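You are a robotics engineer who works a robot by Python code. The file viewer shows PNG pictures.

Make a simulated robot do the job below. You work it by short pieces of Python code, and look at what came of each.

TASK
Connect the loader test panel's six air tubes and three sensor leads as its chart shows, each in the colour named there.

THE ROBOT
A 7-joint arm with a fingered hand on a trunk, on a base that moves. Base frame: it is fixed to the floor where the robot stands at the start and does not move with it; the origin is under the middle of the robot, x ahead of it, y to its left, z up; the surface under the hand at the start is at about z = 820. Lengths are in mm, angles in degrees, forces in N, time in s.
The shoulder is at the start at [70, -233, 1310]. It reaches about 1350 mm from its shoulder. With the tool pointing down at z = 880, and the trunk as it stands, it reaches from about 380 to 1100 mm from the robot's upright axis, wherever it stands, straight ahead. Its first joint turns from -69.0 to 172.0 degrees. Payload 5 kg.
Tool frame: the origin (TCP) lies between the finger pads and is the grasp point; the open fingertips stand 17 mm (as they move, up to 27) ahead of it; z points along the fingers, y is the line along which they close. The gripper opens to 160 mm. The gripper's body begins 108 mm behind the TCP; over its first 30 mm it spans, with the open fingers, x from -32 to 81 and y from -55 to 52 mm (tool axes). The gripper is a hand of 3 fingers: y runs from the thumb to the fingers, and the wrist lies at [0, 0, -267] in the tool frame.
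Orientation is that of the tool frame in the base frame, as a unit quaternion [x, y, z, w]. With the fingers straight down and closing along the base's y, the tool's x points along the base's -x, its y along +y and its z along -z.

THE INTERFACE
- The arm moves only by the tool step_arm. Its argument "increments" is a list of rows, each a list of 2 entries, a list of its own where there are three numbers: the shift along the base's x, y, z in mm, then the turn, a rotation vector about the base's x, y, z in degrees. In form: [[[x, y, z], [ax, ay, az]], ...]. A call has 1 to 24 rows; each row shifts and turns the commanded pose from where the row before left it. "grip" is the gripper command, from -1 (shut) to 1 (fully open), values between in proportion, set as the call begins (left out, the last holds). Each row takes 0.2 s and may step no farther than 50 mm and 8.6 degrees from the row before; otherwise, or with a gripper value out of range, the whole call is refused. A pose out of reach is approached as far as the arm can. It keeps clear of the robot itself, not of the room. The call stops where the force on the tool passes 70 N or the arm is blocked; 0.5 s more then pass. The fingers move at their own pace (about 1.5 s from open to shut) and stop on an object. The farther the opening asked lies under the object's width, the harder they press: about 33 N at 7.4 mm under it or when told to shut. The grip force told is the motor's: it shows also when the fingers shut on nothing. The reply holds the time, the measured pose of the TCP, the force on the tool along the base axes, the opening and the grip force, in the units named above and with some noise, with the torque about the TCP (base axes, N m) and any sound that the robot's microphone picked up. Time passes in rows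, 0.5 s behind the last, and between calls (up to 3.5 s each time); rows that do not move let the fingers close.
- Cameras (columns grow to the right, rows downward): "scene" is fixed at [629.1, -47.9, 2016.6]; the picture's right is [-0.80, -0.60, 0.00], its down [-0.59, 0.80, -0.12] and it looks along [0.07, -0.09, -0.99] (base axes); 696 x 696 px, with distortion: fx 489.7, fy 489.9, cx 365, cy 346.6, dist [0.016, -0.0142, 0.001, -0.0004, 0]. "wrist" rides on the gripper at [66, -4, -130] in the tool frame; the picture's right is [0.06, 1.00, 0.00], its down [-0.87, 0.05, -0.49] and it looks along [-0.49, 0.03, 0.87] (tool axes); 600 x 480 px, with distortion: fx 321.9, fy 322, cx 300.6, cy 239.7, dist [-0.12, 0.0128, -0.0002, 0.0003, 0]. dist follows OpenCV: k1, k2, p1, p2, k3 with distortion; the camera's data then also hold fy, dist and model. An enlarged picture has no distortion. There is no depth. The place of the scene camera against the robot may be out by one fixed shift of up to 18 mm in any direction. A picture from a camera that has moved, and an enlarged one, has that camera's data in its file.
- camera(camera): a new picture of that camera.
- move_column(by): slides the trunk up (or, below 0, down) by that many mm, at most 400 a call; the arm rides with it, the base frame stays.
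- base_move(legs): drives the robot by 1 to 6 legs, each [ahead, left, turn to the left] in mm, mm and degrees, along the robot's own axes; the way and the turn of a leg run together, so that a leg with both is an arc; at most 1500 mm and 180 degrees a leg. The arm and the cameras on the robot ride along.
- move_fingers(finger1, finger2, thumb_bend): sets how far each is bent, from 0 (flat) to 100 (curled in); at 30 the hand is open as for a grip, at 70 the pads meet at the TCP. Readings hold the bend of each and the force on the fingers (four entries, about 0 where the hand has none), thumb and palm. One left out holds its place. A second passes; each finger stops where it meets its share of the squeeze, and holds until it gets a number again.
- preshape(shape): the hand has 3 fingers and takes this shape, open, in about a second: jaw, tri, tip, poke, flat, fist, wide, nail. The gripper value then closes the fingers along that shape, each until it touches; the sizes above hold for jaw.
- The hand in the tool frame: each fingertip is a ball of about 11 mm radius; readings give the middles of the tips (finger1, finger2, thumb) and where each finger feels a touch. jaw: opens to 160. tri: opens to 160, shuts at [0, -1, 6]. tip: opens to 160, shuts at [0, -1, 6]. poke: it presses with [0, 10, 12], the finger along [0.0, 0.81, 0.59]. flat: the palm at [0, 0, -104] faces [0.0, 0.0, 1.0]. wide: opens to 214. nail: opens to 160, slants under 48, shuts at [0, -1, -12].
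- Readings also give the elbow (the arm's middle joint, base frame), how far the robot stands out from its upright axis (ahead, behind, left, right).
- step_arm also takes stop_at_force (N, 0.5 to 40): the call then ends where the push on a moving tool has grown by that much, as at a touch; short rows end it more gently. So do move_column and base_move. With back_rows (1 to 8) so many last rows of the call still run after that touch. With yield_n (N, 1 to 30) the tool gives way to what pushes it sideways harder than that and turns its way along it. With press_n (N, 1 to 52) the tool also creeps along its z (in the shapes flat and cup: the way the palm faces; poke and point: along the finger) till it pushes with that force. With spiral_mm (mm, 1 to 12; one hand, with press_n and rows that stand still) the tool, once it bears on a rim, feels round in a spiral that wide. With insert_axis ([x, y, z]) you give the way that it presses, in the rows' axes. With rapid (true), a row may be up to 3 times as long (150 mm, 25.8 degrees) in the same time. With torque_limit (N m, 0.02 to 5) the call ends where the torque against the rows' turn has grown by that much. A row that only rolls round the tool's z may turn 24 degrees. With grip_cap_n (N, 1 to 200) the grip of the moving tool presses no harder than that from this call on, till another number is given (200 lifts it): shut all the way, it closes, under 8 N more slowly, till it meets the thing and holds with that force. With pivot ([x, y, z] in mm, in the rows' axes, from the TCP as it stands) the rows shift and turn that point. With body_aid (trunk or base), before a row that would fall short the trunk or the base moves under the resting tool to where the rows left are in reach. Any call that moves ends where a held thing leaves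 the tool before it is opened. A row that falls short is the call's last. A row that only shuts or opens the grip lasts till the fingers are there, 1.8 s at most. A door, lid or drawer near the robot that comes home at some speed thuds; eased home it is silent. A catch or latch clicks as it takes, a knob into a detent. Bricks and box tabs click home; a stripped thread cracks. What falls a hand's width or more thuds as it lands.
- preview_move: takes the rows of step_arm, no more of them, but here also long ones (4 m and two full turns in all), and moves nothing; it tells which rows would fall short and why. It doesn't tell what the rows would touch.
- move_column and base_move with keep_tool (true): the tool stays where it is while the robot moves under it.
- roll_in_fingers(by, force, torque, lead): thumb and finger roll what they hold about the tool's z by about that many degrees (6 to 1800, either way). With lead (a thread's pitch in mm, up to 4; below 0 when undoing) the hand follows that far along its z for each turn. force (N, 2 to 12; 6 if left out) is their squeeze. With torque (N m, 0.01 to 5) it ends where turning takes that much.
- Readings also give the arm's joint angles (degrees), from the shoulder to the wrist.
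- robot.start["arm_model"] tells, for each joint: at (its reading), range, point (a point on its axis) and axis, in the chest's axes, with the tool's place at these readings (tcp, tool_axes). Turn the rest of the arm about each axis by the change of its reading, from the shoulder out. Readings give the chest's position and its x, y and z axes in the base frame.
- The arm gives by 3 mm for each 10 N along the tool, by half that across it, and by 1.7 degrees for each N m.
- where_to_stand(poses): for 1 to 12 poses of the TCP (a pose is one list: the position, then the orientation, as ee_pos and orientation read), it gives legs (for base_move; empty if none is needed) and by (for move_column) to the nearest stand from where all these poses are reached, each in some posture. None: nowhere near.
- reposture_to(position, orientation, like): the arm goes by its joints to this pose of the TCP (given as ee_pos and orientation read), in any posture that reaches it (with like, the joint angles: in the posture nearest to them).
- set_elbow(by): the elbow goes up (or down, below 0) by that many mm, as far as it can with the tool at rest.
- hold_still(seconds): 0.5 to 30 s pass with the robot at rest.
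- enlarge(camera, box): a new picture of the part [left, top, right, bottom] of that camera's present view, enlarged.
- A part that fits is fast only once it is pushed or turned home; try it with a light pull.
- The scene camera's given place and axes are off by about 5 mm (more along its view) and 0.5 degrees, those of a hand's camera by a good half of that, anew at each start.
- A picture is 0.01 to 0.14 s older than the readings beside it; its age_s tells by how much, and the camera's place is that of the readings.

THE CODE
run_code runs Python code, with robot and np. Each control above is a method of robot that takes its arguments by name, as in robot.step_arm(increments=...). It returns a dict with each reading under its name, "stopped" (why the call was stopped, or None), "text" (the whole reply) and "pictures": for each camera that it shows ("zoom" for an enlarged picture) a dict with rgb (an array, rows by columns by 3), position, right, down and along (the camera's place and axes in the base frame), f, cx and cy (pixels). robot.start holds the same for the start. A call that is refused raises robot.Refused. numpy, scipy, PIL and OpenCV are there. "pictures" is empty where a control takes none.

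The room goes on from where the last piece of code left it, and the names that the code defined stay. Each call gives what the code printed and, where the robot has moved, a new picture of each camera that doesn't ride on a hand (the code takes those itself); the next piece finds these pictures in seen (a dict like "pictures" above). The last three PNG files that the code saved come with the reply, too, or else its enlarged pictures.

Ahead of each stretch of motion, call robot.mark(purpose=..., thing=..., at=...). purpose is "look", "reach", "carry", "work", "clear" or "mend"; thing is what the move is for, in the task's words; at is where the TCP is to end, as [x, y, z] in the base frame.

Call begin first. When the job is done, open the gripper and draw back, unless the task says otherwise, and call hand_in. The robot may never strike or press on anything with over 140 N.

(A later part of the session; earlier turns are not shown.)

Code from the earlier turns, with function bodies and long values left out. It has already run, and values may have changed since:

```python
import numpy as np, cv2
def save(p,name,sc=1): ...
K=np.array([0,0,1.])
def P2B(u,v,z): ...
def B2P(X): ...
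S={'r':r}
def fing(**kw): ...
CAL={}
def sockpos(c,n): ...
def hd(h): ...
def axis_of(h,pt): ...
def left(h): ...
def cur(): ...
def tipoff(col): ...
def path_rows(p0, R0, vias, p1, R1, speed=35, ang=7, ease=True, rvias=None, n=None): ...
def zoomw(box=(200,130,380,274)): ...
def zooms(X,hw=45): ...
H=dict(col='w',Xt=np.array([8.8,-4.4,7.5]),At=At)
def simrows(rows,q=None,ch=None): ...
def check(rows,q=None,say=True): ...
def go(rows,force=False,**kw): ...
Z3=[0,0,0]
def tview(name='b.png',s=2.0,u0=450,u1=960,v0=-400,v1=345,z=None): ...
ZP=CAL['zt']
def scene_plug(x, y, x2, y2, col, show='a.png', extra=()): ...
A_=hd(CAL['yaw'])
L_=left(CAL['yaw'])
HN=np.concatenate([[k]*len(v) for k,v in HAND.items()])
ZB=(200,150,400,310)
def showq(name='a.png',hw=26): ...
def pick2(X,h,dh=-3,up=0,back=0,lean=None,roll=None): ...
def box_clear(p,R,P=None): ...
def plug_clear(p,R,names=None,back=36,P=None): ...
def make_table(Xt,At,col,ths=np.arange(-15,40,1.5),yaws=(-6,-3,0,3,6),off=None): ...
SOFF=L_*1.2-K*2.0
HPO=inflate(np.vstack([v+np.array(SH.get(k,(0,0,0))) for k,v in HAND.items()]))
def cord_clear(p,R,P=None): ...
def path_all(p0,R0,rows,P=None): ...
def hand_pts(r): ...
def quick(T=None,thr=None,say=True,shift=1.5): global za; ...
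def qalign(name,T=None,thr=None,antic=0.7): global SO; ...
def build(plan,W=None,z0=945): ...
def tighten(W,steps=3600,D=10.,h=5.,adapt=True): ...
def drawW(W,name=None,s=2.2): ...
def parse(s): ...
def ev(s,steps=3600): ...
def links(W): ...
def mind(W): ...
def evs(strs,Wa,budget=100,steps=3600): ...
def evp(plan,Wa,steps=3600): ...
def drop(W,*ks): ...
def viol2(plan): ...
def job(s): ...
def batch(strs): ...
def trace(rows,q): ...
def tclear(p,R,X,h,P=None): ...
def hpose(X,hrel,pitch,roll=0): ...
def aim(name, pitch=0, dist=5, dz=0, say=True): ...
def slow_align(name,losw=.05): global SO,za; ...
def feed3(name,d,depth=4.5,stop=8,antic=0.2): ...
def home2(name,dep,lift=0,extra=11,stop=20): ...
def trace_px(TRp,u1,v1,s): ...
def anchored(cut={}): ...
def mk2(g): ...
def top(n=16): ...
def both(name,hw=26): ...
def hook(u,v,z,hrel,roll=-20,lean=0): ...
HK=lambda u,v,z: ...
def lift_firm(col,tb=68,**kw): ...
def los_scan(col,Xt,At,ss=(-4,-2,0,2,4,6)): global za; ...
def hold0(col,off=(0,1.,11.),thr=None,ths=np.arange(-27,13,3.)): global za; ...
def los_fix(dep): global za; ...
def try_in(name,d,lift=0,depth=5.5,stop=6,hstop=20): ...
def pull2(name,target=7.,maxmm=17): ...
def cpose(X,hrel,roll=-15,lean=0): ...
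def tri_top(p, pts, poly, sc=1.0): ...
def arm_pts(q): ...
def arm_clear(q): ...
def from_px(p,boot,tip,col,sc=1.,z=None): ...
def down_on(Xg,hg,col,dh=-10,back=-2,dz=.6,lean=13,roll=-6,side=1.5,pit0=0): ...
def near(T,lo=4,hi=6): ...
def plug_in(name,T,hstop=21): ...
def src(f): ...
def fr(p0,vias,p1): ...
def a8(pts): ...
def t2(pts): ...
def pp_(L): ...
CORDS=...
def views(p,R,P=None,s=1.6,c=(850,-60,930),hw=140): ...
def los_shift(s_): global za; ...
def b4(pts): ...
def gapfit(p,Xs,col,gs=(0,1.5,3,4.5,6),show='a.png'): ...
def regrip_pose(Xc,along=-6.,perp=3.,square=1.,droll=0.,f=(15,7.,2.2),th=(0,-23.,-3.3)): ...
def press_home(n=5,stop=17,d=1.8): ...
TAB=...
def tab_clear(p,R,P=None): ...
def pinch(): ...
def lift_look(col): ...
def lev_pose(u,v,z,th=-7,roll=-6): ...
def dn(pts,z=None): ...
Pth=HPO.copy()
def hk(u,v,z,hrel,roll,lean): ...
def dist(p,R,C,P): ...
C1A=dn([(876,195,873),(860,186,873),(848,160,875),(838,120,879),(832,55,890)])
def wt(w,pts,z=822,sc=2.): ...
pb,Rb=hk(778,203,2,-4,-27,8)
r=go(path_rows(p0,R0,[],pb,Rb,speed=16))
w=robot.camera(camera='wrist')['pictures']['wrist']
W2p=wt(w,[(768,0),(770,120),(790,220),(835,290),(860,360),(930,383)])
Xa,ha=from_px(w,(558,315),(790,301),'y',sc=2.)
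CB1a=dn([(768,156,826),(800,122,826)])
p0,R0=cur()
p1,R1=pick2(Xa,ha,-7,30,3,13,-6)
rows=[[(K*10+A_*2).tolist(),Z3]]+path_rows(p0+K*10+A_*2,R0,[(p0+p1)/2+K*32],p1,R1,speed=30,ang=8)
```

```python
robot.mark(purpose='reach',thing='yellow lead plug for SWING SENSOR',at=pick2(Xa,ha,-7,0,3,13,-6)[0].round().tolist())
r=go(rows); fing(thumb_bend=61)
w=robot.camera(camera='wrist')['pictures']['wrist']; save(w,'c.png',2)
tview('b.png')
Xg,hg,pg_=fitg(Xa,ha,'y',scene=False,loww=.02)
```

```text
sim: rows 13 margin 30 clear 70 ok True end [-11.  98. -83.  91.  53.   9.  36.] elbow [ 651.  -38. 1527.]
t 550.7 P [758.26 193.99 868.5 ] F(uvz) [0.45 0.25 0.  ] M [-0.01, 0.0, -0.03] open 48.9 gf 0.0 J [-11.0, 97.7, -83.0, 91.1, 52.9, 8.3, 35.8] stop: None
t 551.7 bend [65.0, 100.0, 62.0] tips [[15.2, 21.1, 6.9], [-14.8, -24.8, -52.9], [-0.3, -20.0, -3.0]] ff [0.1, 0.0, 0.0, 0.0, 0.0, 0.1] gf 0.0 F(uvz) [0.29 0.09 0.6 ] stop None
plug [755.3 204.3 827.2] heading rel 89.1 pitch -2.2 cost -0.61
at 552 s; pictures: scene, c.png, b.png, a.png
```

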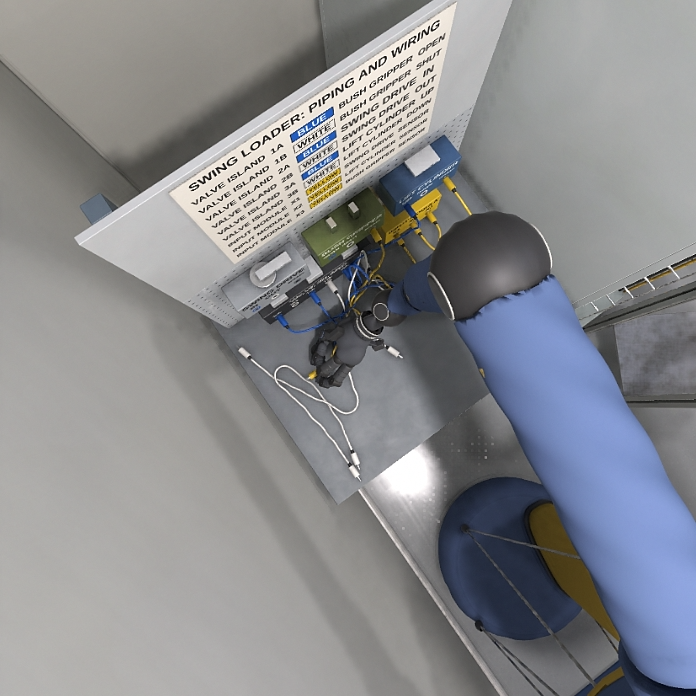

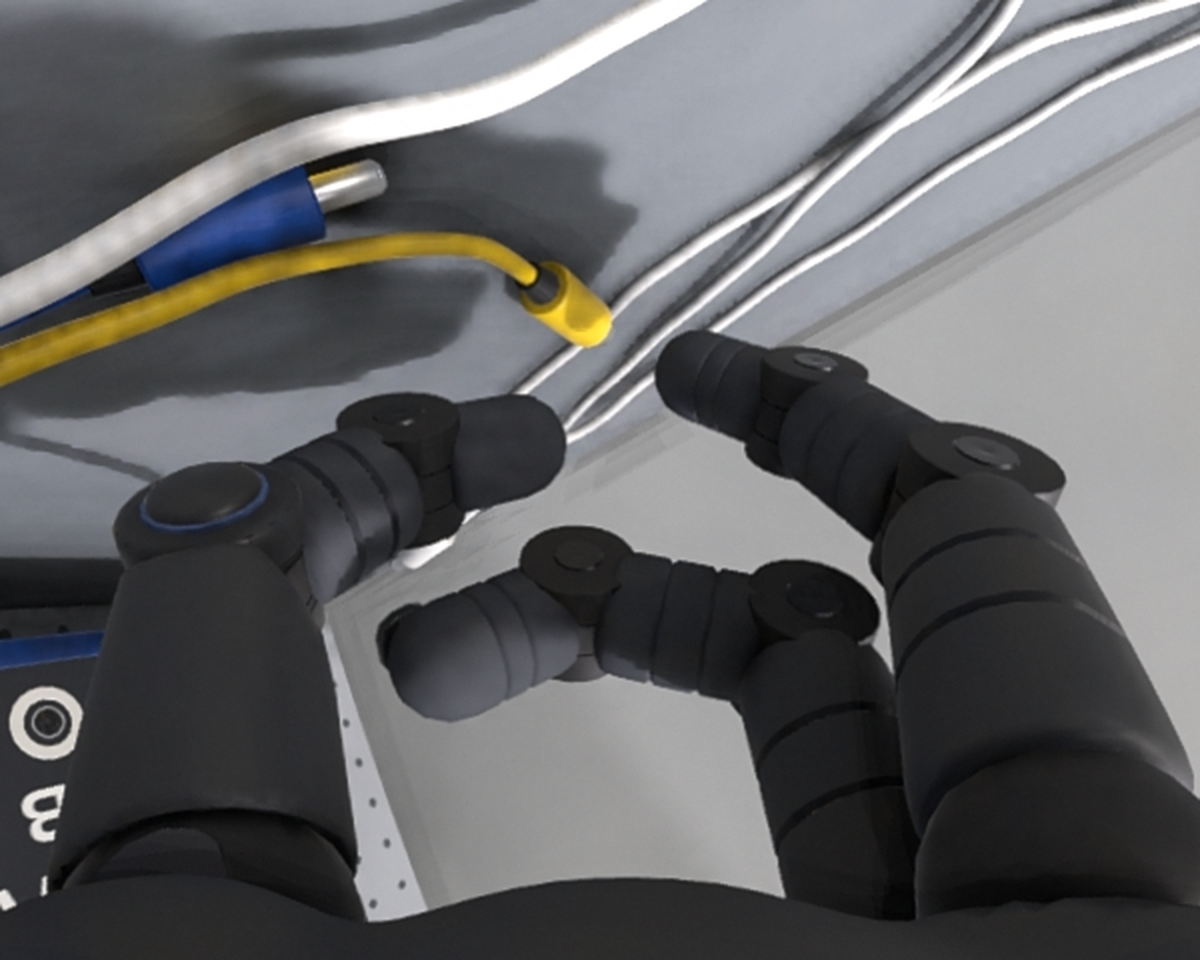

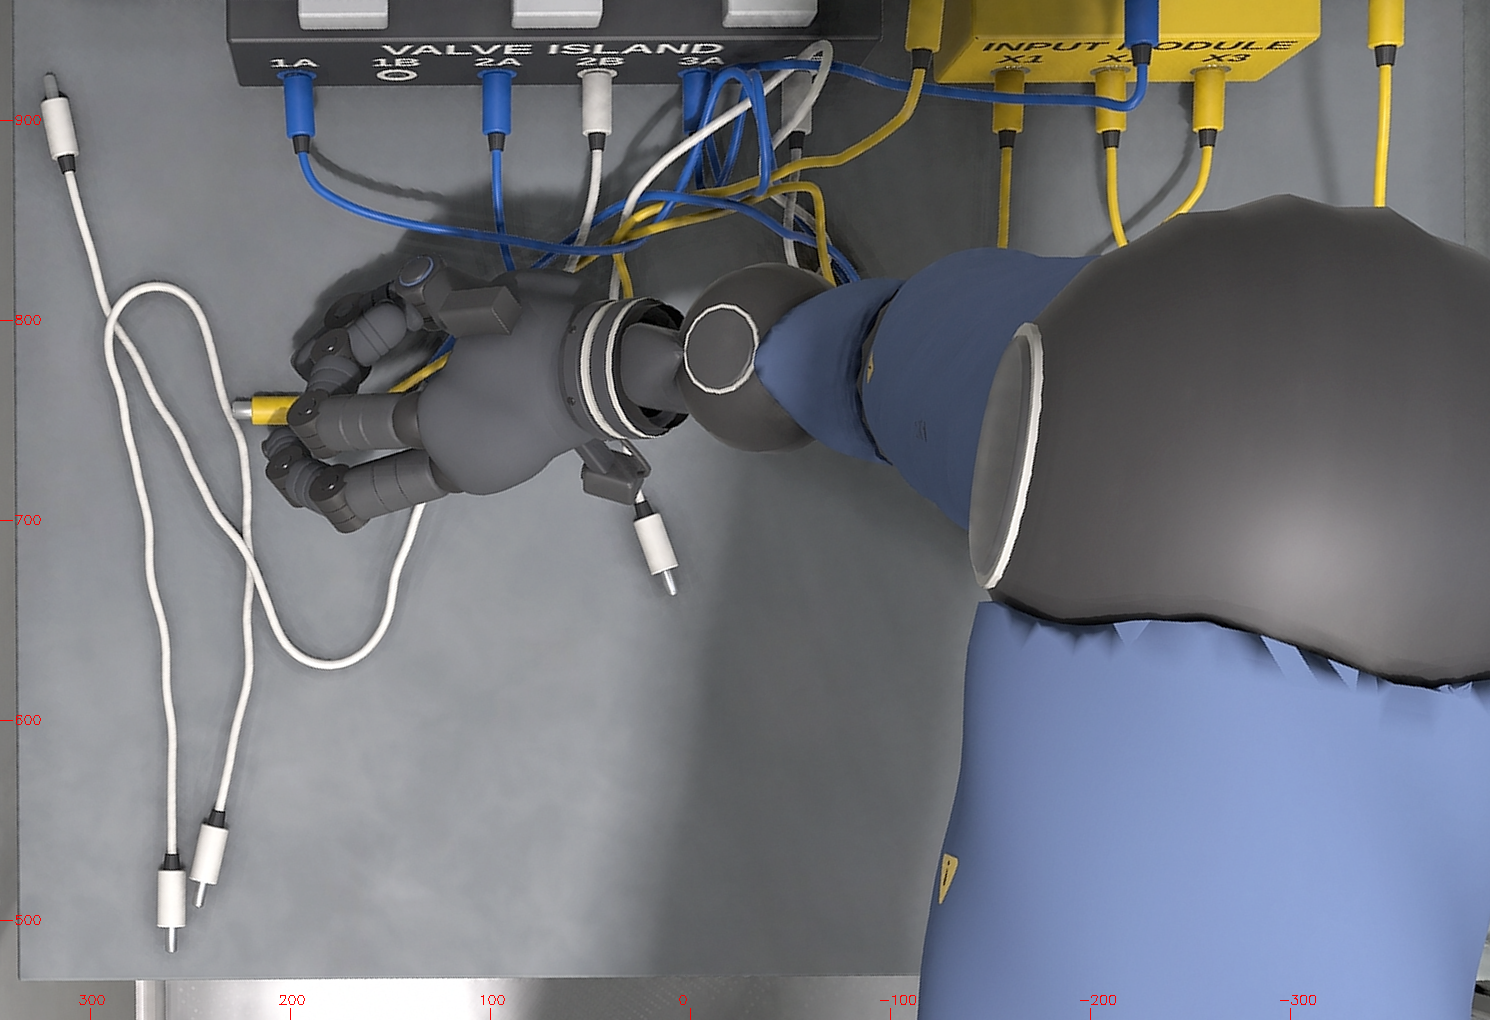

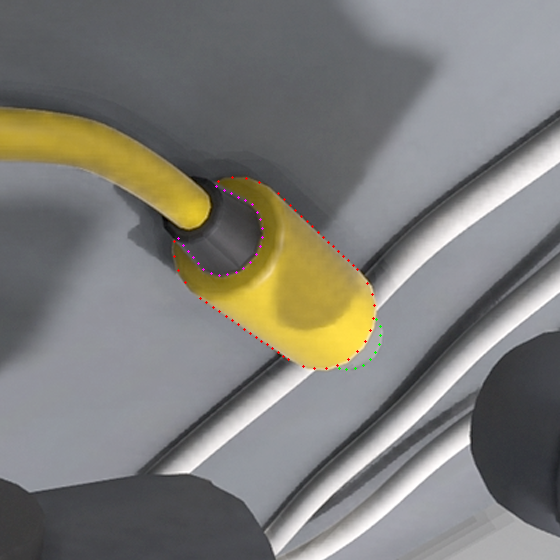

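```python
Xb,hb=from_px(w,(95,290),(385,177),'b',sc=2.); print('B1a',B2P(Xb).round(),hb+17.5)
p,R=pick2(Xg+left(hg)*1.5,hg,-10,.5,1,13,-6); print(dist(p,R,C1A,HPO),dist(p+K*15,R,C1A,HPO),tab_clear(p,R)['W2'],cord_clear(p,R))
Xg[2]=ZP
e=down_on(Xg,hg,'y',dh=-10,back=1,dz=.5)
```

```text
B1a [783. 125. 827.] 154.43480931812638
(15.7, 'thm') (9.3, 'thm') (np.float64(13.8), 'f1tip', [731.0, 223.0]) {'GS': (21, 'palm'), 'B2': (16, 'thm'), '2B': (10, 'palm'), 'B1': (16, 'palm')}
sim: rows 3 margin 32 clear 90 ok True end [-11.  94. -81.  85.  51.  15.  33.] elbow [ 652.  -44. 1493.]
t 552.8 P [757.71 201.05 839.6 ] F(uvz) [0.21 1.01 1.6 ] M [-0.07, -0.06, 0.04] open 28.9 gf 1.3 J [-10.6, 94.2, -81.3, 85.2, 51.2, 15.4, 32.5] stop: None
vs plan along,left,z [1.3 1.5 0.7] ff [0.0, 0.0, 0.0, 0.1, 2.2, 0.0] [None, None, array([793., 178., 819.])]
plug [753.8 205.1 826.5] heading rel 89.6 pitch -1.8 cost -0.57
plug in tool [ 7.47 -1.38 10.94] to go (fwd,left,up) [-0.5  0.1 -0.7] Fz 1.6
at 553 s; pictures: scene, a.png
```

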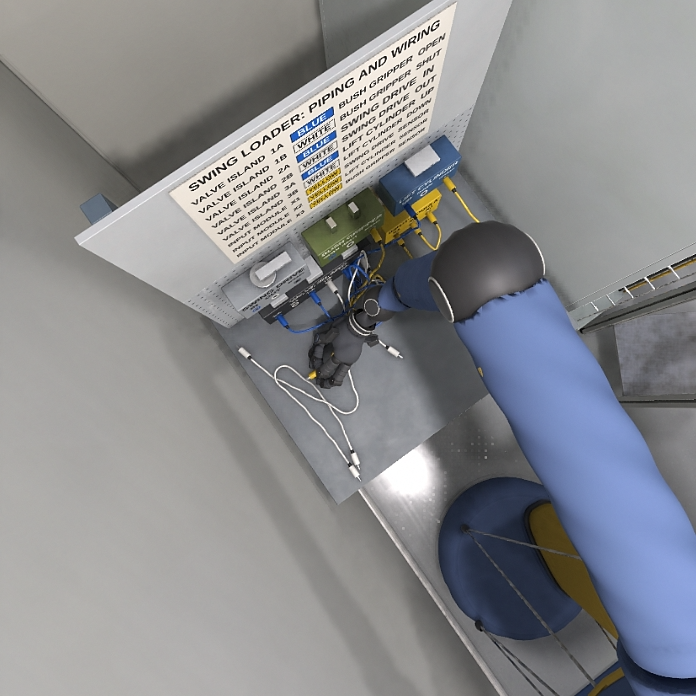

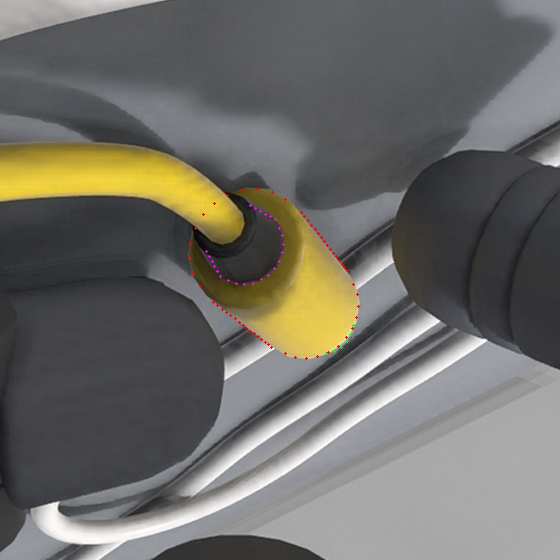

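```python
ok=pinch(); print(ok)
if ok:
    robot.mark(purpose='carry',thing='yellow lead plug to SWING SENSOR',at=(sockpos(CAL,'SS')-A_*30).round().tolist())
    print(lift_look('y'))
```

```text
t 554.1 bend [73.0, 100.0, 63.0] tips [[15.3, 3.6, 1.0], [-14.8, -24.8, -52.9], [0.1, -19.2, -3.7]] ff [13.2, 0.0, 0.0, 0.0, 11.9, 0.0] gf 12.4 F(uvz) [-1.39  0.4   7.  ] stop None
tip distance 27.8 touch [array([750.7, 198.6, 825.6]), None, array([765.7, 195.7, 827.9])] TCP [758.4 199.9 840.8]
True
t 555.0 P [758.1  201.49 851.2 ] F(uvz) [-0.11 -0.66  0.4 ] M [-0.04, -0.01, -0.01] open 11.6 gf 17.0 J [-10.8, 95.4, -81.5, 86.4, 51.5, 15.2, 32.7] stop: None
lifted ff [17.0, 0.0, 0.1, 0.1, 17.9, 0.1] [[15.1, 3.2, -1.3], [-14.8, -24.8, -52.9], [0.1, -18.8, -1.7]] [[10.6, -1.7, 8.6], None, [7.4, -15.8, 10.9]]
first guess [11.55 -6.23 11.15] [ 8.9  -3.99] -0.25
hold [10.29 -6.61 13.92] [-0.82  0.38  0.42] cost -0.218 x [-0.4  0.2  3.1  1.2  0.5] | behind 4.7 off axis 15.0 R [17.5 22.1] yaw,pitch [66.4 23. ]
los costs [-0.2  -0.21 -0.21 -0.22 -0.22 -0.21] -> 2.8
hold [ 9.14 -6.69 16.5 ] [-0.83  0.39  0.41] behind 6.5 off axis 16.9 yaw,pitch [65.6 23.8]
True
at 555 s; pictures: scene, a.png, c.png
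```

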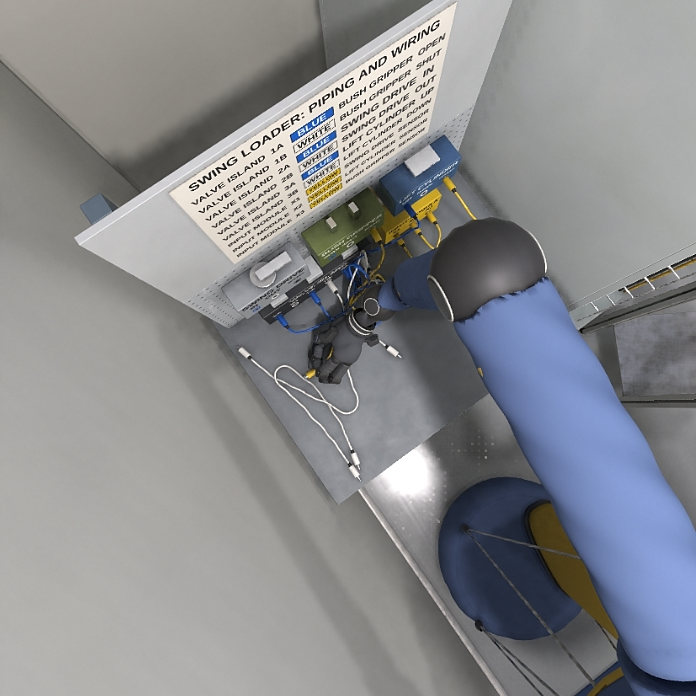

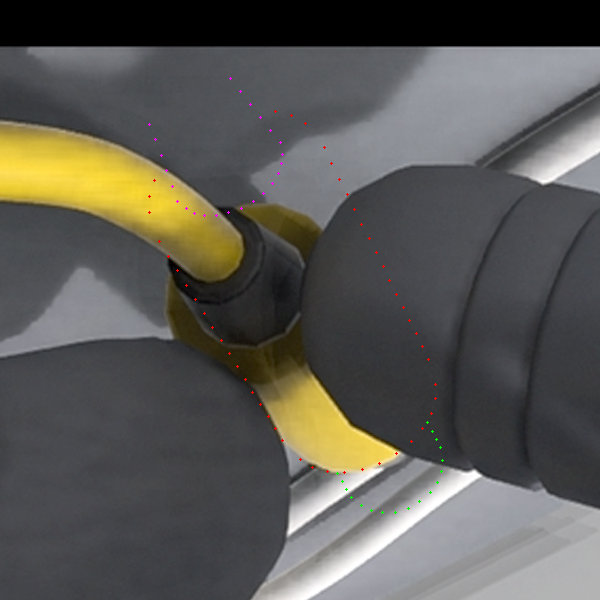

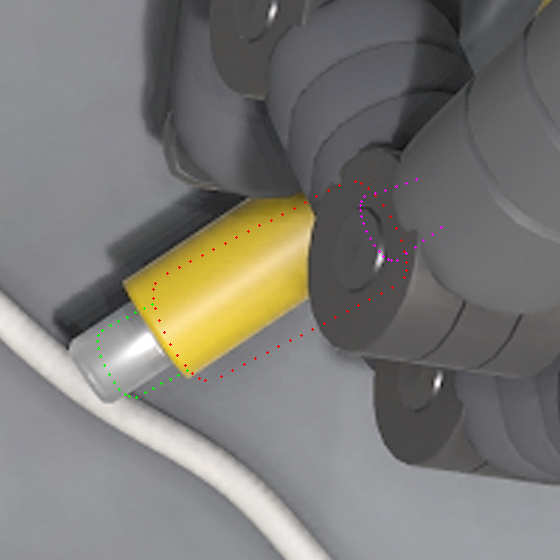

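```python
X,h_,p_=fitg(P2B(758,206,836),hg,'y',pit0=0,scene=True,loww=0.)
t,R=cur(); print(R.inv().apply(X-t),R.inv().apply(axis_of(h_,p_)))
```

```text
plug [758.2 207.9 833.5] heading rel 86.6 pitch 1.1 cost -0.6
[ 5.22 -7.14 16.03] [-0.63  0.27  0.73]
at 555 s; pictures: a.png
```

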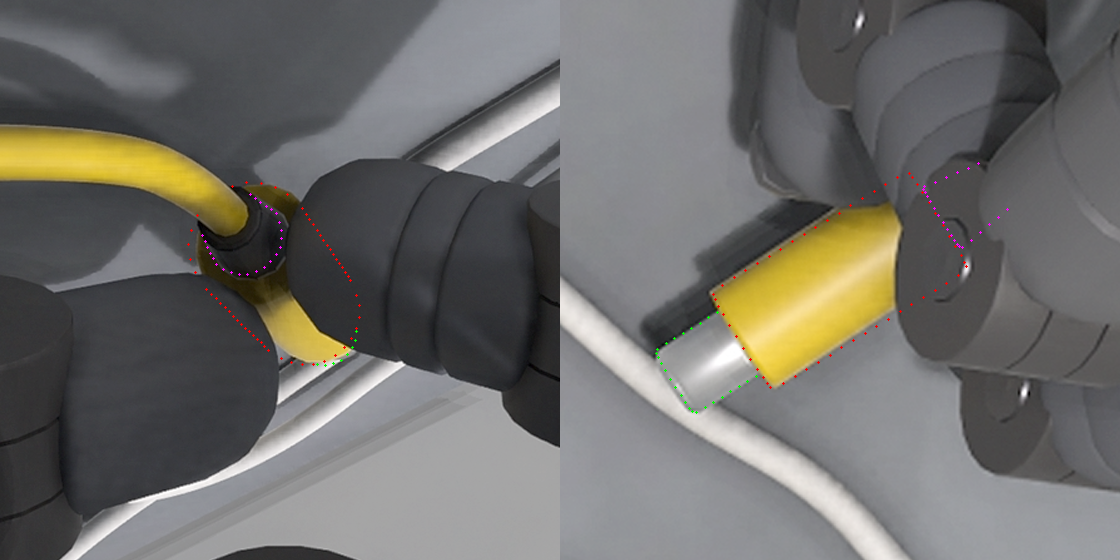

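```python
H.update(col='y',Xt=R.inv().apply(X-t),At=R.inv().apply(axis_of(h_,p_)),X=X,ax=axis_of(h_,p_))
TB=make_table(H['Xt'],H['At'],'y',ths=np.arange(-15,40,1.5),off=7.4); quick(TB,(-6,6))
Pc=hand_pts(S['r'])
p0,R0=cur(); p1,R1=hpose(P2B(738,268,874),92,0,-6); pv,_=hpose(P2B(747,228,858),90,0,-6)
rows=path_rows(p0,R0,[pv],p1,R1,speed=12,ease=False); path_all(p0,R0,rows,Pc)
r=go(rows,stop_at_force=4.5); print(r['finger forces'],r.get('touch'))
quick(TB,(-12,12)); showq('a.png'); tview('b.png')
```

```text
quick: Xt [ 5.31 -5.69 15.96] th [-0.21  2.54] cost -0.25 yaw,pitch [88.3  1.2]
0 [752. 207. 859.] box (84.2, 'thm') wall 151 tab 18 {} {'B2': (17, 'thm')}
1 [749. 213. 868.] box (87.0, 'thm') wall 144 tab 27 {} {'B2': (24, 'thm')}
2 [746. 221. 874.] box (89.6, 'thm') wall 136 tab 34 {} {}
3 [743. 231. 880.] box (91.8, 'thm') wall 127 tab 39 {} {}
4 [741. 240. 885.] box (93.3, 'palm') wall 117 tab 44 {} {}
5 [739. 251. 888.] box (94.2, 'palm') wall 107 tab 48 {} {}
6 [737. 261. 890.] box (95.0, 'palm') wall 96 tab 50 {} {}
sim: rows 7 margin 33 clear 92 ok True end [ -9. 100. -76.  93.  43.  16.  30.] elbow [ 650.  -32. 1552.]
t 558.6 P [740.62 260.25 890.4 ] F(uvz) [ 2.04 -2.82  0.2 ] M [-0.07, 0.02, 0.03] open 11.5 gf 17.0 J [-8.8, 100.3, -76.3, 93.0, 43.0, 15.4, 29.9] stop: None
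[16.2, 0.0, 0.0, 0.0, 18.1, 0.0] [[10.5, -1.7, 8.5], None, [6.9, -15.2, 9.7]]
quick: Xt [ 5.63 -6.08 16.17] th [-1.38  3.3 ] cost -0.25 yaw,pitch [87.4 -0.9]
at 559 s; pictures: scene, a.png, b.png
```

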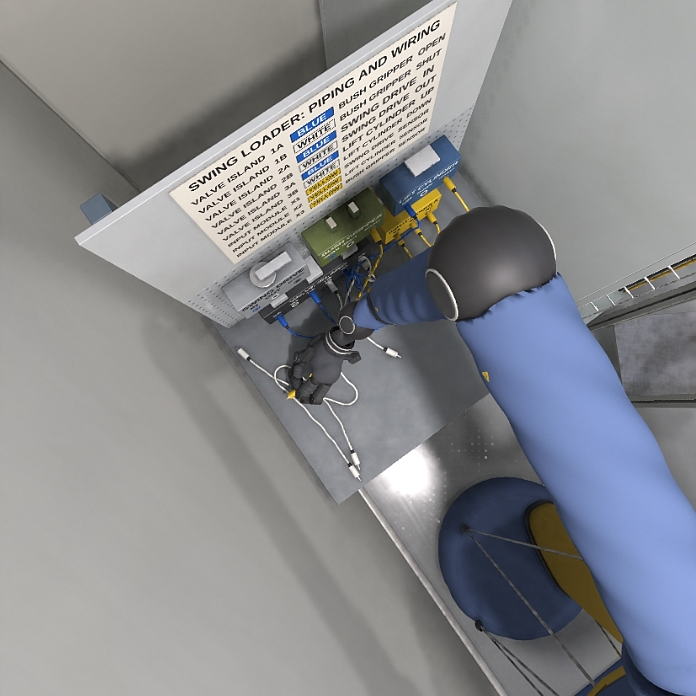

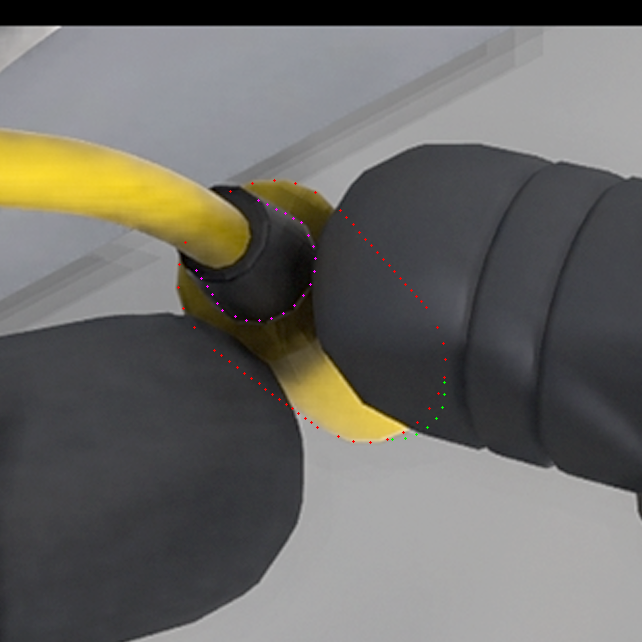

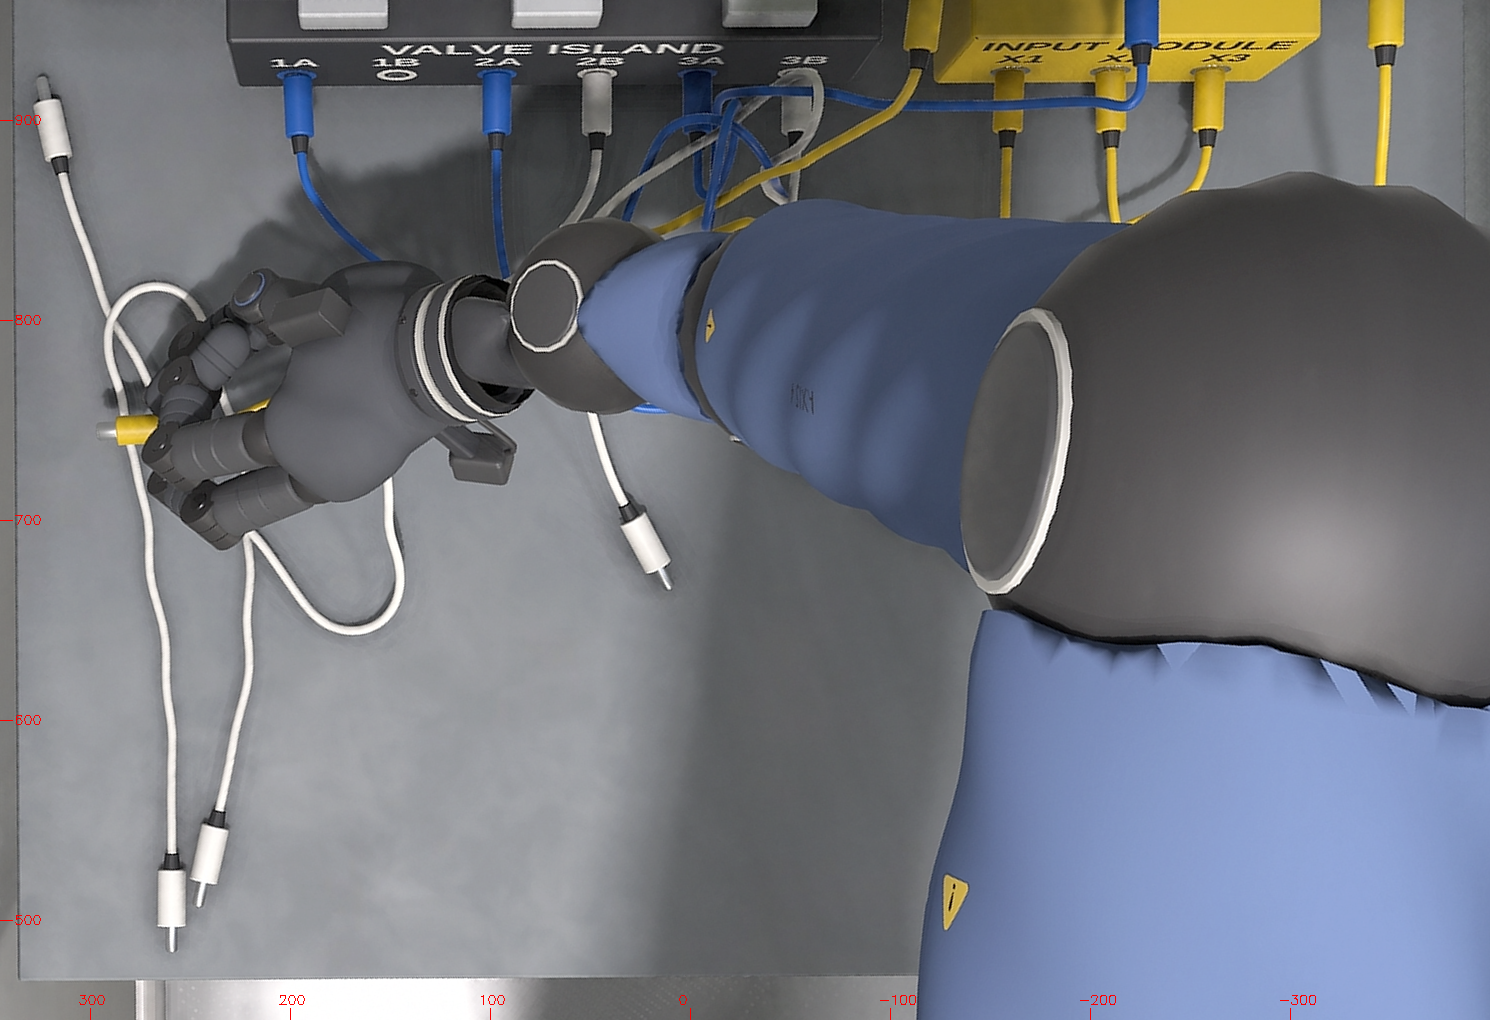

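```python
def stage_pose(name,dist,pitch,roll,dz=0,dy=0):
    tip=sockpos(CAL,name)+SOFF-A_*dist+K*dz; ax=axis_of(CAL['yaw']+dy,pitch)
    return hpose(tip-ax*tipoff(H['col']),CAL['yaw']+17.5+dy,pitch,roll)
print(SOFF,CAL['yaw'])
p0,R0=cur(); p1,R1=stage_pose('SS',7,30,-6)
va,Ra=hpose(P2B(762,205,925),70,14,-6); vb,Rb=hpose(P2B(825,140,985),25,30,-6)
f=fr(p0,[va,vb],p1); rows=path_rows(p0,R0,[va,vb],p1,R1,speed=32,ang=8,rvias=[(f[0],Ra),(f[1],Rb)])
path_all(p0,R0,rows,Pc); check(rows)
for pt in (0,5,10):
    p,R=stage_pose('SS',-10,pt,-6); print('seated, pitch',pt,box_clear(p,R,Pc))
for cr in (10,20,25):
    p,R=stage_pose('SS',-10,-cr,-6); print('seated after creep',cr,box_clear(p,R,Pc))
```

```text
[ 0.35  1.15 -2.  ] -17.184875707888544
0 [741. 248. 897.] box (96.8, 'thm') wall 109 tab 56 {} {}
1 [747. 230. 912.] box (98.9, 'thm') wall 125 tab 68 {} {}
2 [752. 212. 926.] box (99, None) wall 141 tab 80 {} {}
3 [758. 195. 940.] box (99, None) wall 156 tab 92 {} {}
4 [763. 183. 950.] box (99, None) wall 165 tab 101 {} {}
5 [770. 172. 959.] box (99, None) wall 174 tab 110 {} {}
6 [779. 162. 969.] box (99, None) wall 180 tab 115 {} {}
7 [789. 153. 978.] box (99, None) wall 184 tab 118 {} {}
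8 [799. 144. 987.] box (98.6, 'thtip') wall 188 tab 121 {} {}
9 [810. 136. 995.] box (88.6, 'thtip') wall 192 tab 123 {} {}
10 [ 824.  128. 1003.] box (75.8, 'thtip') wall 195 tab 131 {} {}
11 [ 841.  122. 1011.] box (59.9, 'thtip') wall 192 tab 139 {} {}
12 [ 860.  118. 1018.] box (42.2, 'thtip') wall 188 tab 146 {} {}
13 [ 868.  116. 1021.] box (34.3, 'f1tip') wall 186 tab 148 {} {}
sim: rows 14 margin 3 clear 107 ok False end [  68.   99. -144.  109.   81.  -74.   23.] elbow [ 634. -119. 1485.]
seated, pitch 0 (17.8, 'thtip')
seated, pitch 5 (18.3, 'f1tip')
seated, pitch 10 (18.5, 'f1tip')
seated after creep 10 (12.9, 'f1d')
seated after creep 20 (5.8, 'f1d')
seated after creep 25 (1.9, 'f1d')
at 559 s; pictures: none, as the robot has not moved
```

```python
print([ (j['range']) for j in robot.start['arm_model']['joints']] if 'joints' in robot.start['arm_model'] else robot.start['arm_model'].keys())
for pa_,pb_,pe in((0,0,0),(0,5,15),(0,10,20),(0,10,30),(5,15,20),(-5,5,25)):
    p1,R1=stage_pose('SS',7,pe,-6); va,Ra=hpose(P2B(762,205,920),60,pa_,-6); vb,Rb=hpose(P2B(825,140,980),15,pb_,-6)
    f=fr(p0,[va,vb],p1); rows=path_rows(p0,R0,[va,vb],p1,R1,speed=32,ang=8,rvias=[(f[0],Ra),(f[1],Rb)]); print(pa_,pb_,pe); check(rows)
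trace(rows,None)
```

```text
dict_keys(['at', 'range', 'point', 'axis', 'slides', 'tcp', 'tool_axes'])
0 0 0
sim: rows 13 margin 26 clear 108 ok True end [  2. 117. -73. 116. -10. -46. 115.] elbow [ 604.  -44. 1717.]
0 5 15
sim: rows 13 margin 26 clear 108 ok True end [  8. 110. -81. 117.   3. -68. 101.] elbow [ 624.  -66. 1650.]
0 10 20
sim: rows 14 margin 26 clear 107 ok True end [ 10. 107. -85. 116.  20. -74.  86.] elbow [ 632.  -69. 1620.]
0 10 30
sim: rows 14 margin 3 clear 108 ok True end [-63. 108. -38. 109.  78. -89.  57.] elbow [ 653.   97. 1534.]
5 15 20
sim: rows 14 margin 21 clear 107 ok True end [ 13. 107. -88. 116.  22. -73.  84.] elbow [ 631.  -78. 1616.]
-5 5 25
sim: rows 14 margin 26 clear 107 ok True end [ -7. 103. -77. 113.  49. -79.  66.] elbow [ 646.  -33. 1581.]
     [ -9. 102. -78.  95.  44.  11.  33.] 40 114 [ 648.  -32. 1566.]
     [ -8. 107. -82. 107.  44.  -9.  46.] 37 170 [ 638.  -27. 1622.]
     [ -5. 110. -85. 115.  44. -31.  57.] 29 207 [ 632.  -32. 1645.]
     [ -1. 111. -83. 118.  31. -51.  77.] 26 218 [ 626.  -40. 1660.]
     [ -3. 105. -80. 115.  43. -76.  70.] 29 211 [ 642.  -39. 1595.]
     [ -7. 103. -77. 113.  49. -79.  66.] 31 207 [ 646.  -33. 1581.]
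at 559 s; pictures: none, as the robot has not moved
```

```python
p1,R1=stage_pose('SS',7,14,-6); va,Ra=hpose(P2B(762,205,920),60,0,-6); vb,Rb=hpose(P2B(825,140,980),15,6,-6)
f=fr(p0,[va,vb],p1); rows=path_rows(p0,R0,[va,vb],p1,R1,speed=32,ang=8,rvias=[(f[0],Ra),(f[1],Rb)])
robot.mark(purpose='carry',thing='yellow lead plug to SWING SENSOR',at=p1.round().tolist())
r=go(rows); print(r['finger forces'],r.get('touch'),r['fingertips'])
quick(TB,(-5,25)); d=qalign('SS',TB,antic=0); zs=both('SS'); print(robot.camera(camera='wrist')['clock'] if False else '')
```

```text
sim: rows 13 margin 26 clear 108 ok True end [  9. 111. -81. 117.   1. -66. 102.] elbow [ 623.  -69. 1654.]
t 561.8 P [ 850.94  123.18 1021.  ] F(uvz) [ 0.65 -0.74 -0.2 ] M [0.0, -0.02, -0.03] open 4.3 gf 0.1 J [2.3, 111.2, -81.5, 117.6, 19.5, -62.1, 90.0] stop: stopped in row 13: the held thing left the tool; the commanded pose is now the measured one
[0.1, 0.1, 0.1, 0.1, 0.0, 0.0] None [[15.9, -10.3, -7.8], [-14.8, -24.8, -52.9], [0.1, -20.9, -2.9]]
quick: Xt [ 1.61 -5.24 12.17] th [26.97 -5.86] cost -0.1 yaw,pitch [-9.1 37.1]
quick: Xt [ 1.07 -5.14 11.78] th [27.83 -6.  ] cost -0.14 yaw,pitch [-9.3 37.8]
socket by text 0.59 off [ 0.   -0.39 -1.7 ] socket-tip [31.   -2.49 -3.31]
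at 562 s; pictures: scene, a.png
```

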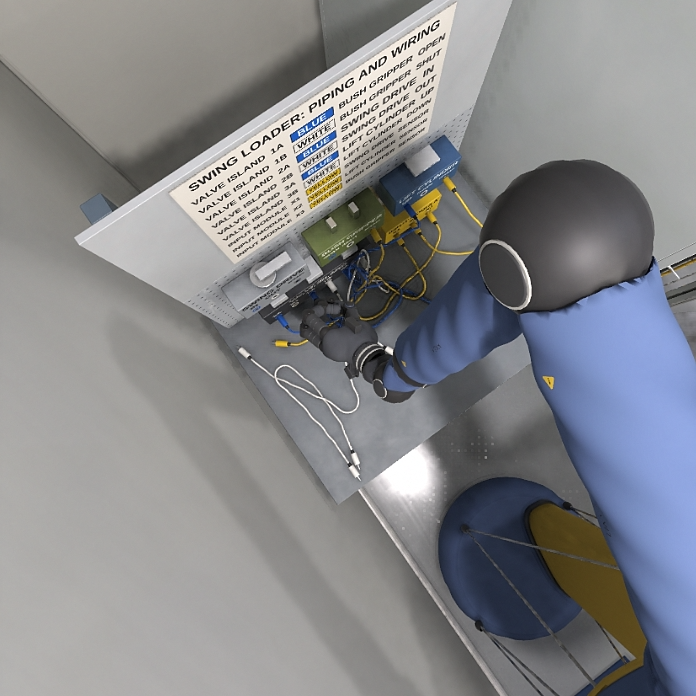

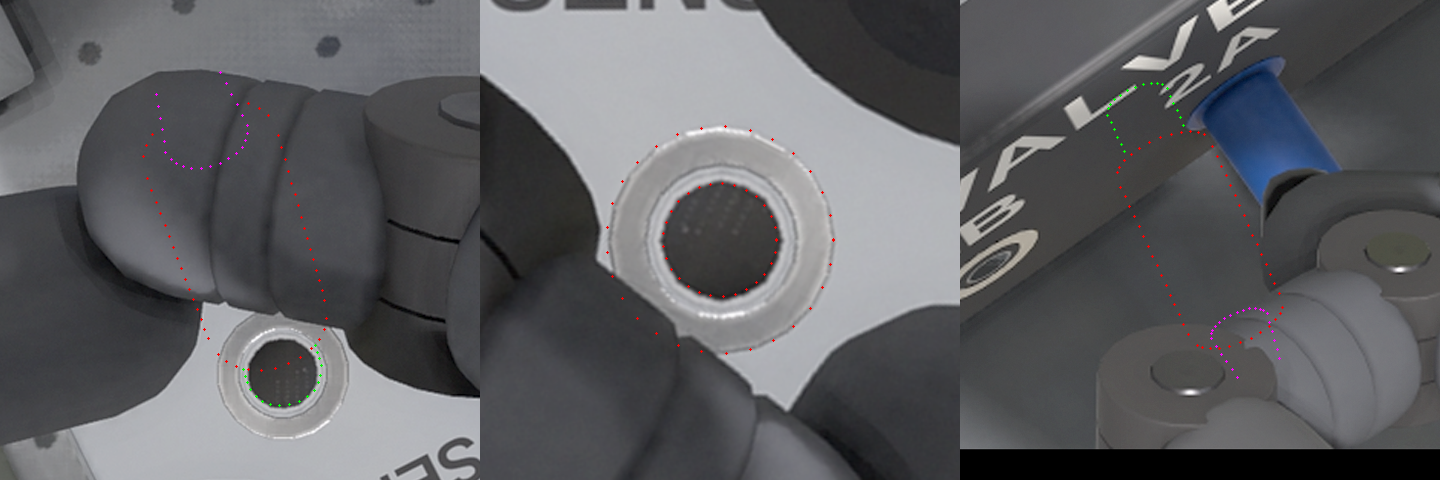

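```python
tview('b.png'); print(np.array(robot.start['arm_model']['range']).round())
zs=zooms(cur()[0],16); save(zs,'a.png')
save(zoomw(ZB),'c.png')
```

```text
[[ -66.  170.]
 [ -23.  147.]
 [-147.  147.]
 [   2.  144.]
 [ -84.   84.]
 [-115.  115.]
 [-172.  172.]]
at 562 s; pictures: b.png, a.png, c.png
```

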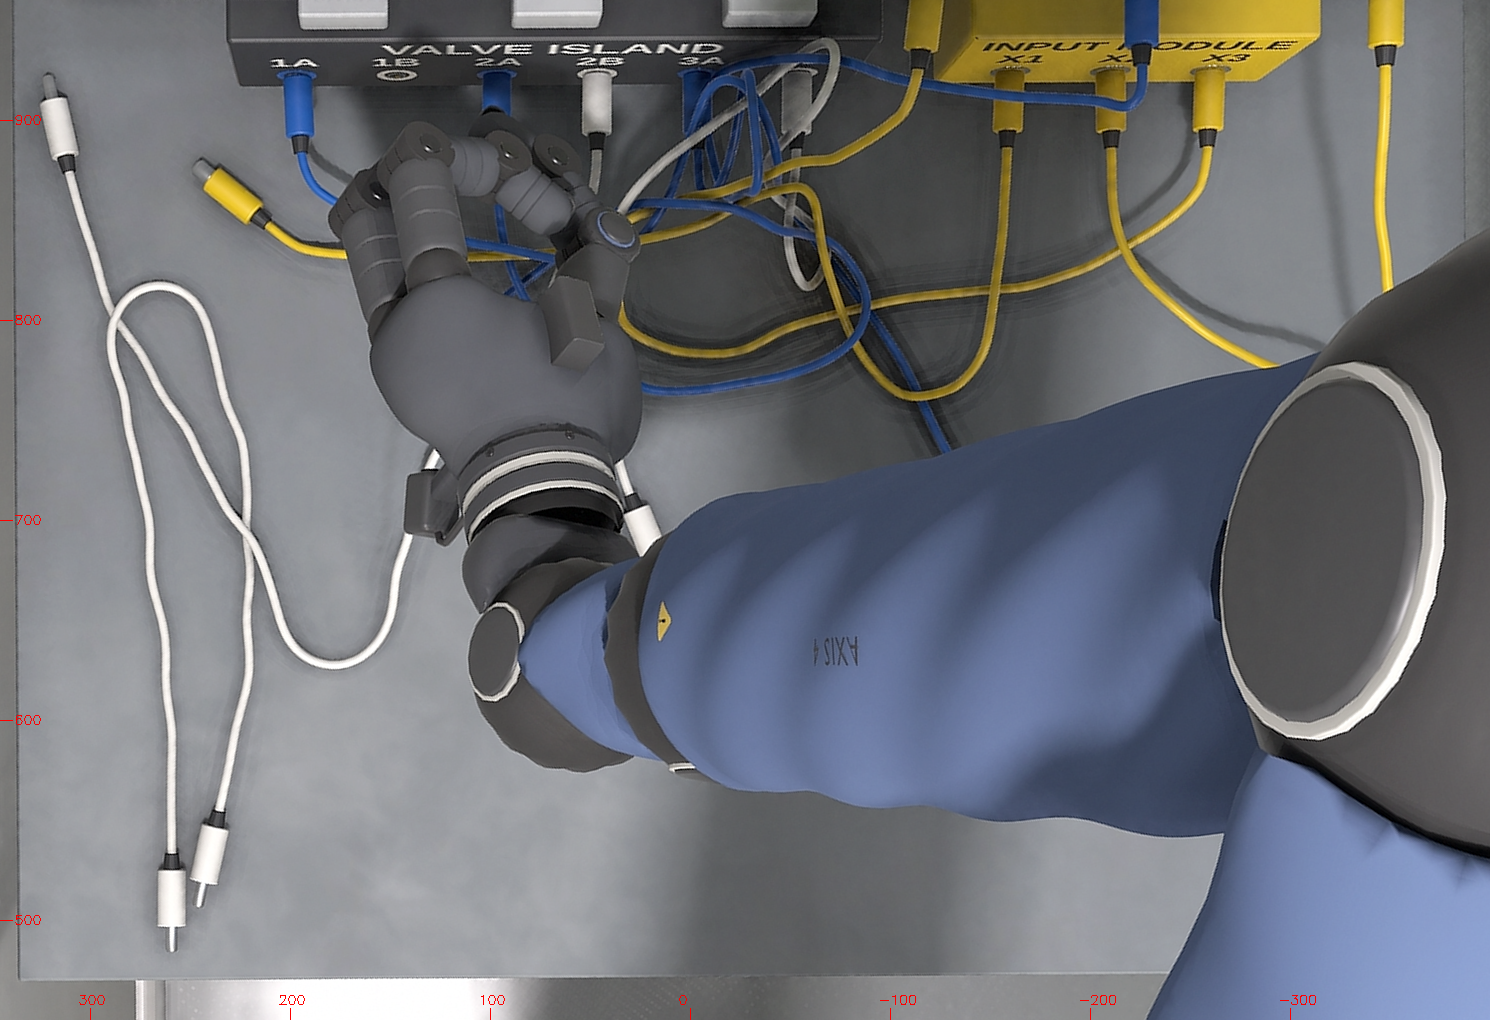

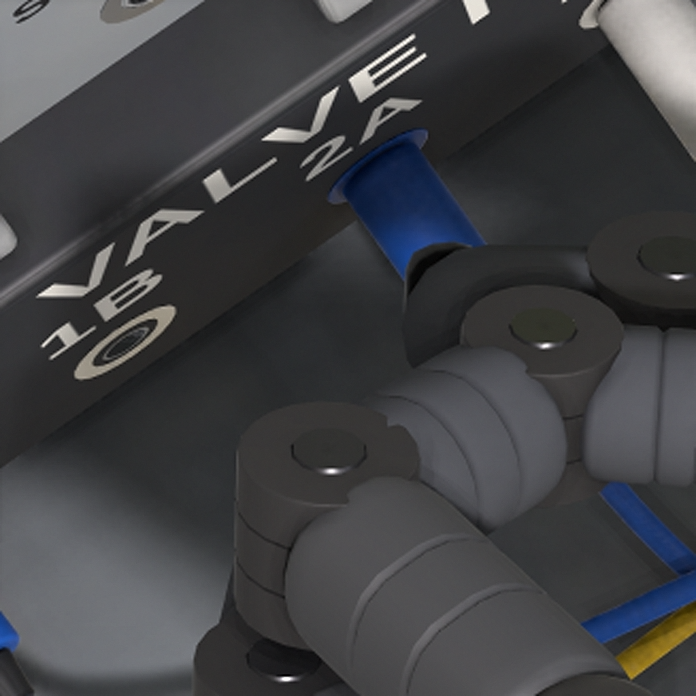

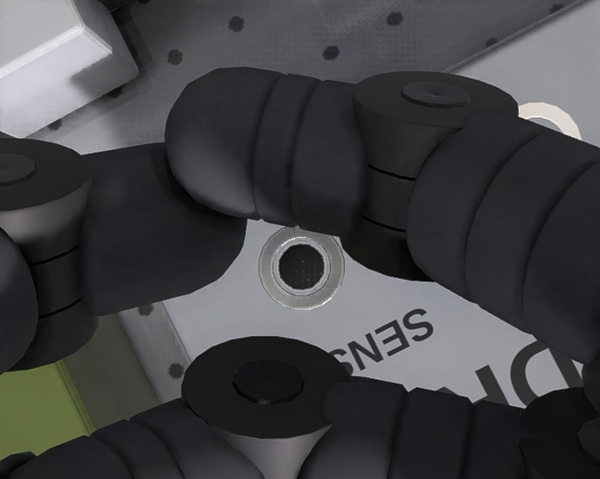

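```python
import linecache,re
ks=sorted([k for k in linecache.cache if re.fullmatch(r'code\d+',k)],key=lambda s:int(s[4:])); print(len(ks))
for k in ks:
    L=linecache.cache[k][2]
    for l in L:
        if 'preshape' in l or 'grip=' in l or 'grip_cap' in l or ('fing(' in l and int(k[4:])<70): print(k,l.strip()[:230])
```

```text
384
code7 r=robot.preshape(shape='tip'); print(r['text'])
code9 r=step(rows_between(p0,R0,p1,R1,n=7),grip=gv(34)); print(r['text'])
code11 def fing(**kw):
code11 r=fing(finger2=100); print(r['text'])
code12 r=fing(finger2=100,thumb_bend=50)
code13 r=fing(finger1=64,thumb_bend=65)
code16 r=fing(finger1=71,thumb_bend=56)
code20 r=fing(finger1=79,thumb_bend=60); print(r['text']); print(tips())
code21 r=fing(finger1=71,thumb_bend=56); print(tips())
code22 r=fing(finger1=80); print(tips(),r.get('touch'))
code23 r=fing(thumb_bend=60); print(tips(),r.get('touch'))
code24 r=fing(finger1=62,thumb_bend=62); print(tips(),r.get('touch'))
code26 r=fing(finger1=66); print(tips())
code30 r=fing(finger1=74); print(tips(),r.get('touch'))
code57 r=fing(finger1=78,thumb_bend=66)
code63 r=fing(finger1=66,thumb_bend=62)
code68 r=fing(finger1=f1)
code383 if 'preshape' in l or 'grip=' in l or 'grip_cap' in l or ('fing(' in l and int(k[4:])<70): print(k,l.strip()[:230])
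at 562 s; pictures: none, as the robot has not moved
```

```python
Xa,ha=scene_plug(266,224,199,163,'y',show='a.png'); print(B2P(Xa),ha+17.5)
CY=np.array([Xa+hd(ha)*s for s in np.arange(-22,24,2.)])
p0,R0=cur(); th=np.array([n.startswith('th') for n in HN]); res=[]
N0=B2P(Xa+hd(ha)*5-left(ha)*21); print('nail start',N0)
for hrel in (-15,-8,0,10,20):
  for roll in (-20,-26,-32,-38):
    for lean in (10,20,30):
        pa,Ra=hk(N0[0],N0[1],2,hrel,roll,lean)
        rows=path_rows(p0,R0,[pa+K*60-A_*30+L_*20],pa,Ra,speed=60); o=simrows(rows); c=round(min(x[2] for x in o))
        if c<32 or not all(x[3] for x in o): continue
        pc=lambda p:min([v[0] for v in plug_clear(p,Ra,['1A'],P=Pth).values()]+[25])
        res.append((min(dist(pa,Ra,C1A,Pth)[0]-2.5,pc(pa),dist(pa+K*14,Ra,C1A,Pth)[0]-2.5,pc(pa+K*14)),hrel,roll,lean,c,dist(pa,Ra,C1A,Pth),dist(pa+K*14,Ra,C1A,Pth),pc(pa),pc(pa+K*14),box_clear(pa,Ra,Pth),round(B2P(pa+Ra.apply(Pth))[th,2].min()-819.6),dist(pa,Ra,CY,Pth)))
for r in sorted(res,key=lambda r:-r[0])[:14]: print(r)
```

```text
plug [861.69 228.54 826.63] heading rel 50.6
[861.69 228.54 826.63] 50.579084682402126
nail start [881.09 219.07 826.63]
(0.8999999999999999, -8, -20, 30, 65, (3.4, 'f2d'), (8.5, 'f2mid'), 12.4, 16.8, (28.3, 'f1tip'), -1, (2.9, 'f1d'))
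(0.0, 0, -26, 30, 84, (2.5, 'f2mid'), (3.4, 'thd'), 10.1, 15.8, (27.9, 'f1tip'), 7, (1.3, 'f1d'))
(0.0, 10, -38, 10, 70, (2.5, 'thmid'), (6.5, 'thd'), 2.1, 9.5, (20.5, 'thtip'), 23, (0.7, 'f1d'))
(-0.3999999999999999, 0, -32, 20, 49, (3.4, 'thd'), (2.1, 'thtip'), 5.0, 12.8, (26.7, 'f1tip'), 15, (0.8, 'f1d'))
(-0.6000000000000001, -15, -20, 20, 37, (1.9, 'f2mid'), (9.6, 'thd'), 8.2, 14.0, (23.7, 'f1d'), 3, (5.5, 'f1d'))
(-0.8, 20, -38, 30, 81, (1.9, 'thmid'), (1.7, 'thmid'), 5.3, 10.7, (18.1, 'thtip'), 18, (0.7, 'f1tip'))
(-0.8999999999999999, -8, -20, 20, 79, (1.6, 'f2tip'), (5.6, 'f2d'), 6.1, 12.0, (25.7, 'f1d'), 3, (4.9, 'f1d'))
(-1.0, 20, -26, 30, 84, (1.5, 'f2d'), (1.8, 'f2d'), 4.9, 9.1, (14.9, 'thtip'), 7, (1.5, 'f1d'))
(-1.1, 0, -32, 30, 34, (7.5, 'f2mid'), (1.4, 'thmid'), 12.2, 18.0, (27.8, 'f1tip'), 13, (0.7, 'f1d'))
(-1.1, 10, -20, 30, 82, (1.4, 'f2tip'), (2.5, 'f2d'), 6.8, 11.6, (24.1, 'thtip'), -1, (2.8, 'f1d'))
(-1.2, -8, -20, 10, 87, (1.3, 'f2tip'), (1.6, 'thd'), -0.3, 8.4, (22.7, 'f1d'), 5, (6.5, 'f1d'))
(-1.2, 10, -26, 20, 115, (1.3, 'thmid'), (1.5, 'thmid'), -0.3, 6.9, (21.7, 'thtip'), 9, (2.6, 'f1d'))
(-1.2, 10, -38, 20, 73, (1.6, 'thmid'), (1.3, 'thmid'), 3.9, 11.7, (25.5, 'thtip'), 21, (0.7, 'f1d'))
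(-1.3, 0, -32, 10, 56, (1.2, 'thmid'), (1.8, 'thmid'), -0.7, 8.6, (24.7, 'f1d'), 17, (1.9, 'f1d'))
at 562 s; pictures: a.png
```

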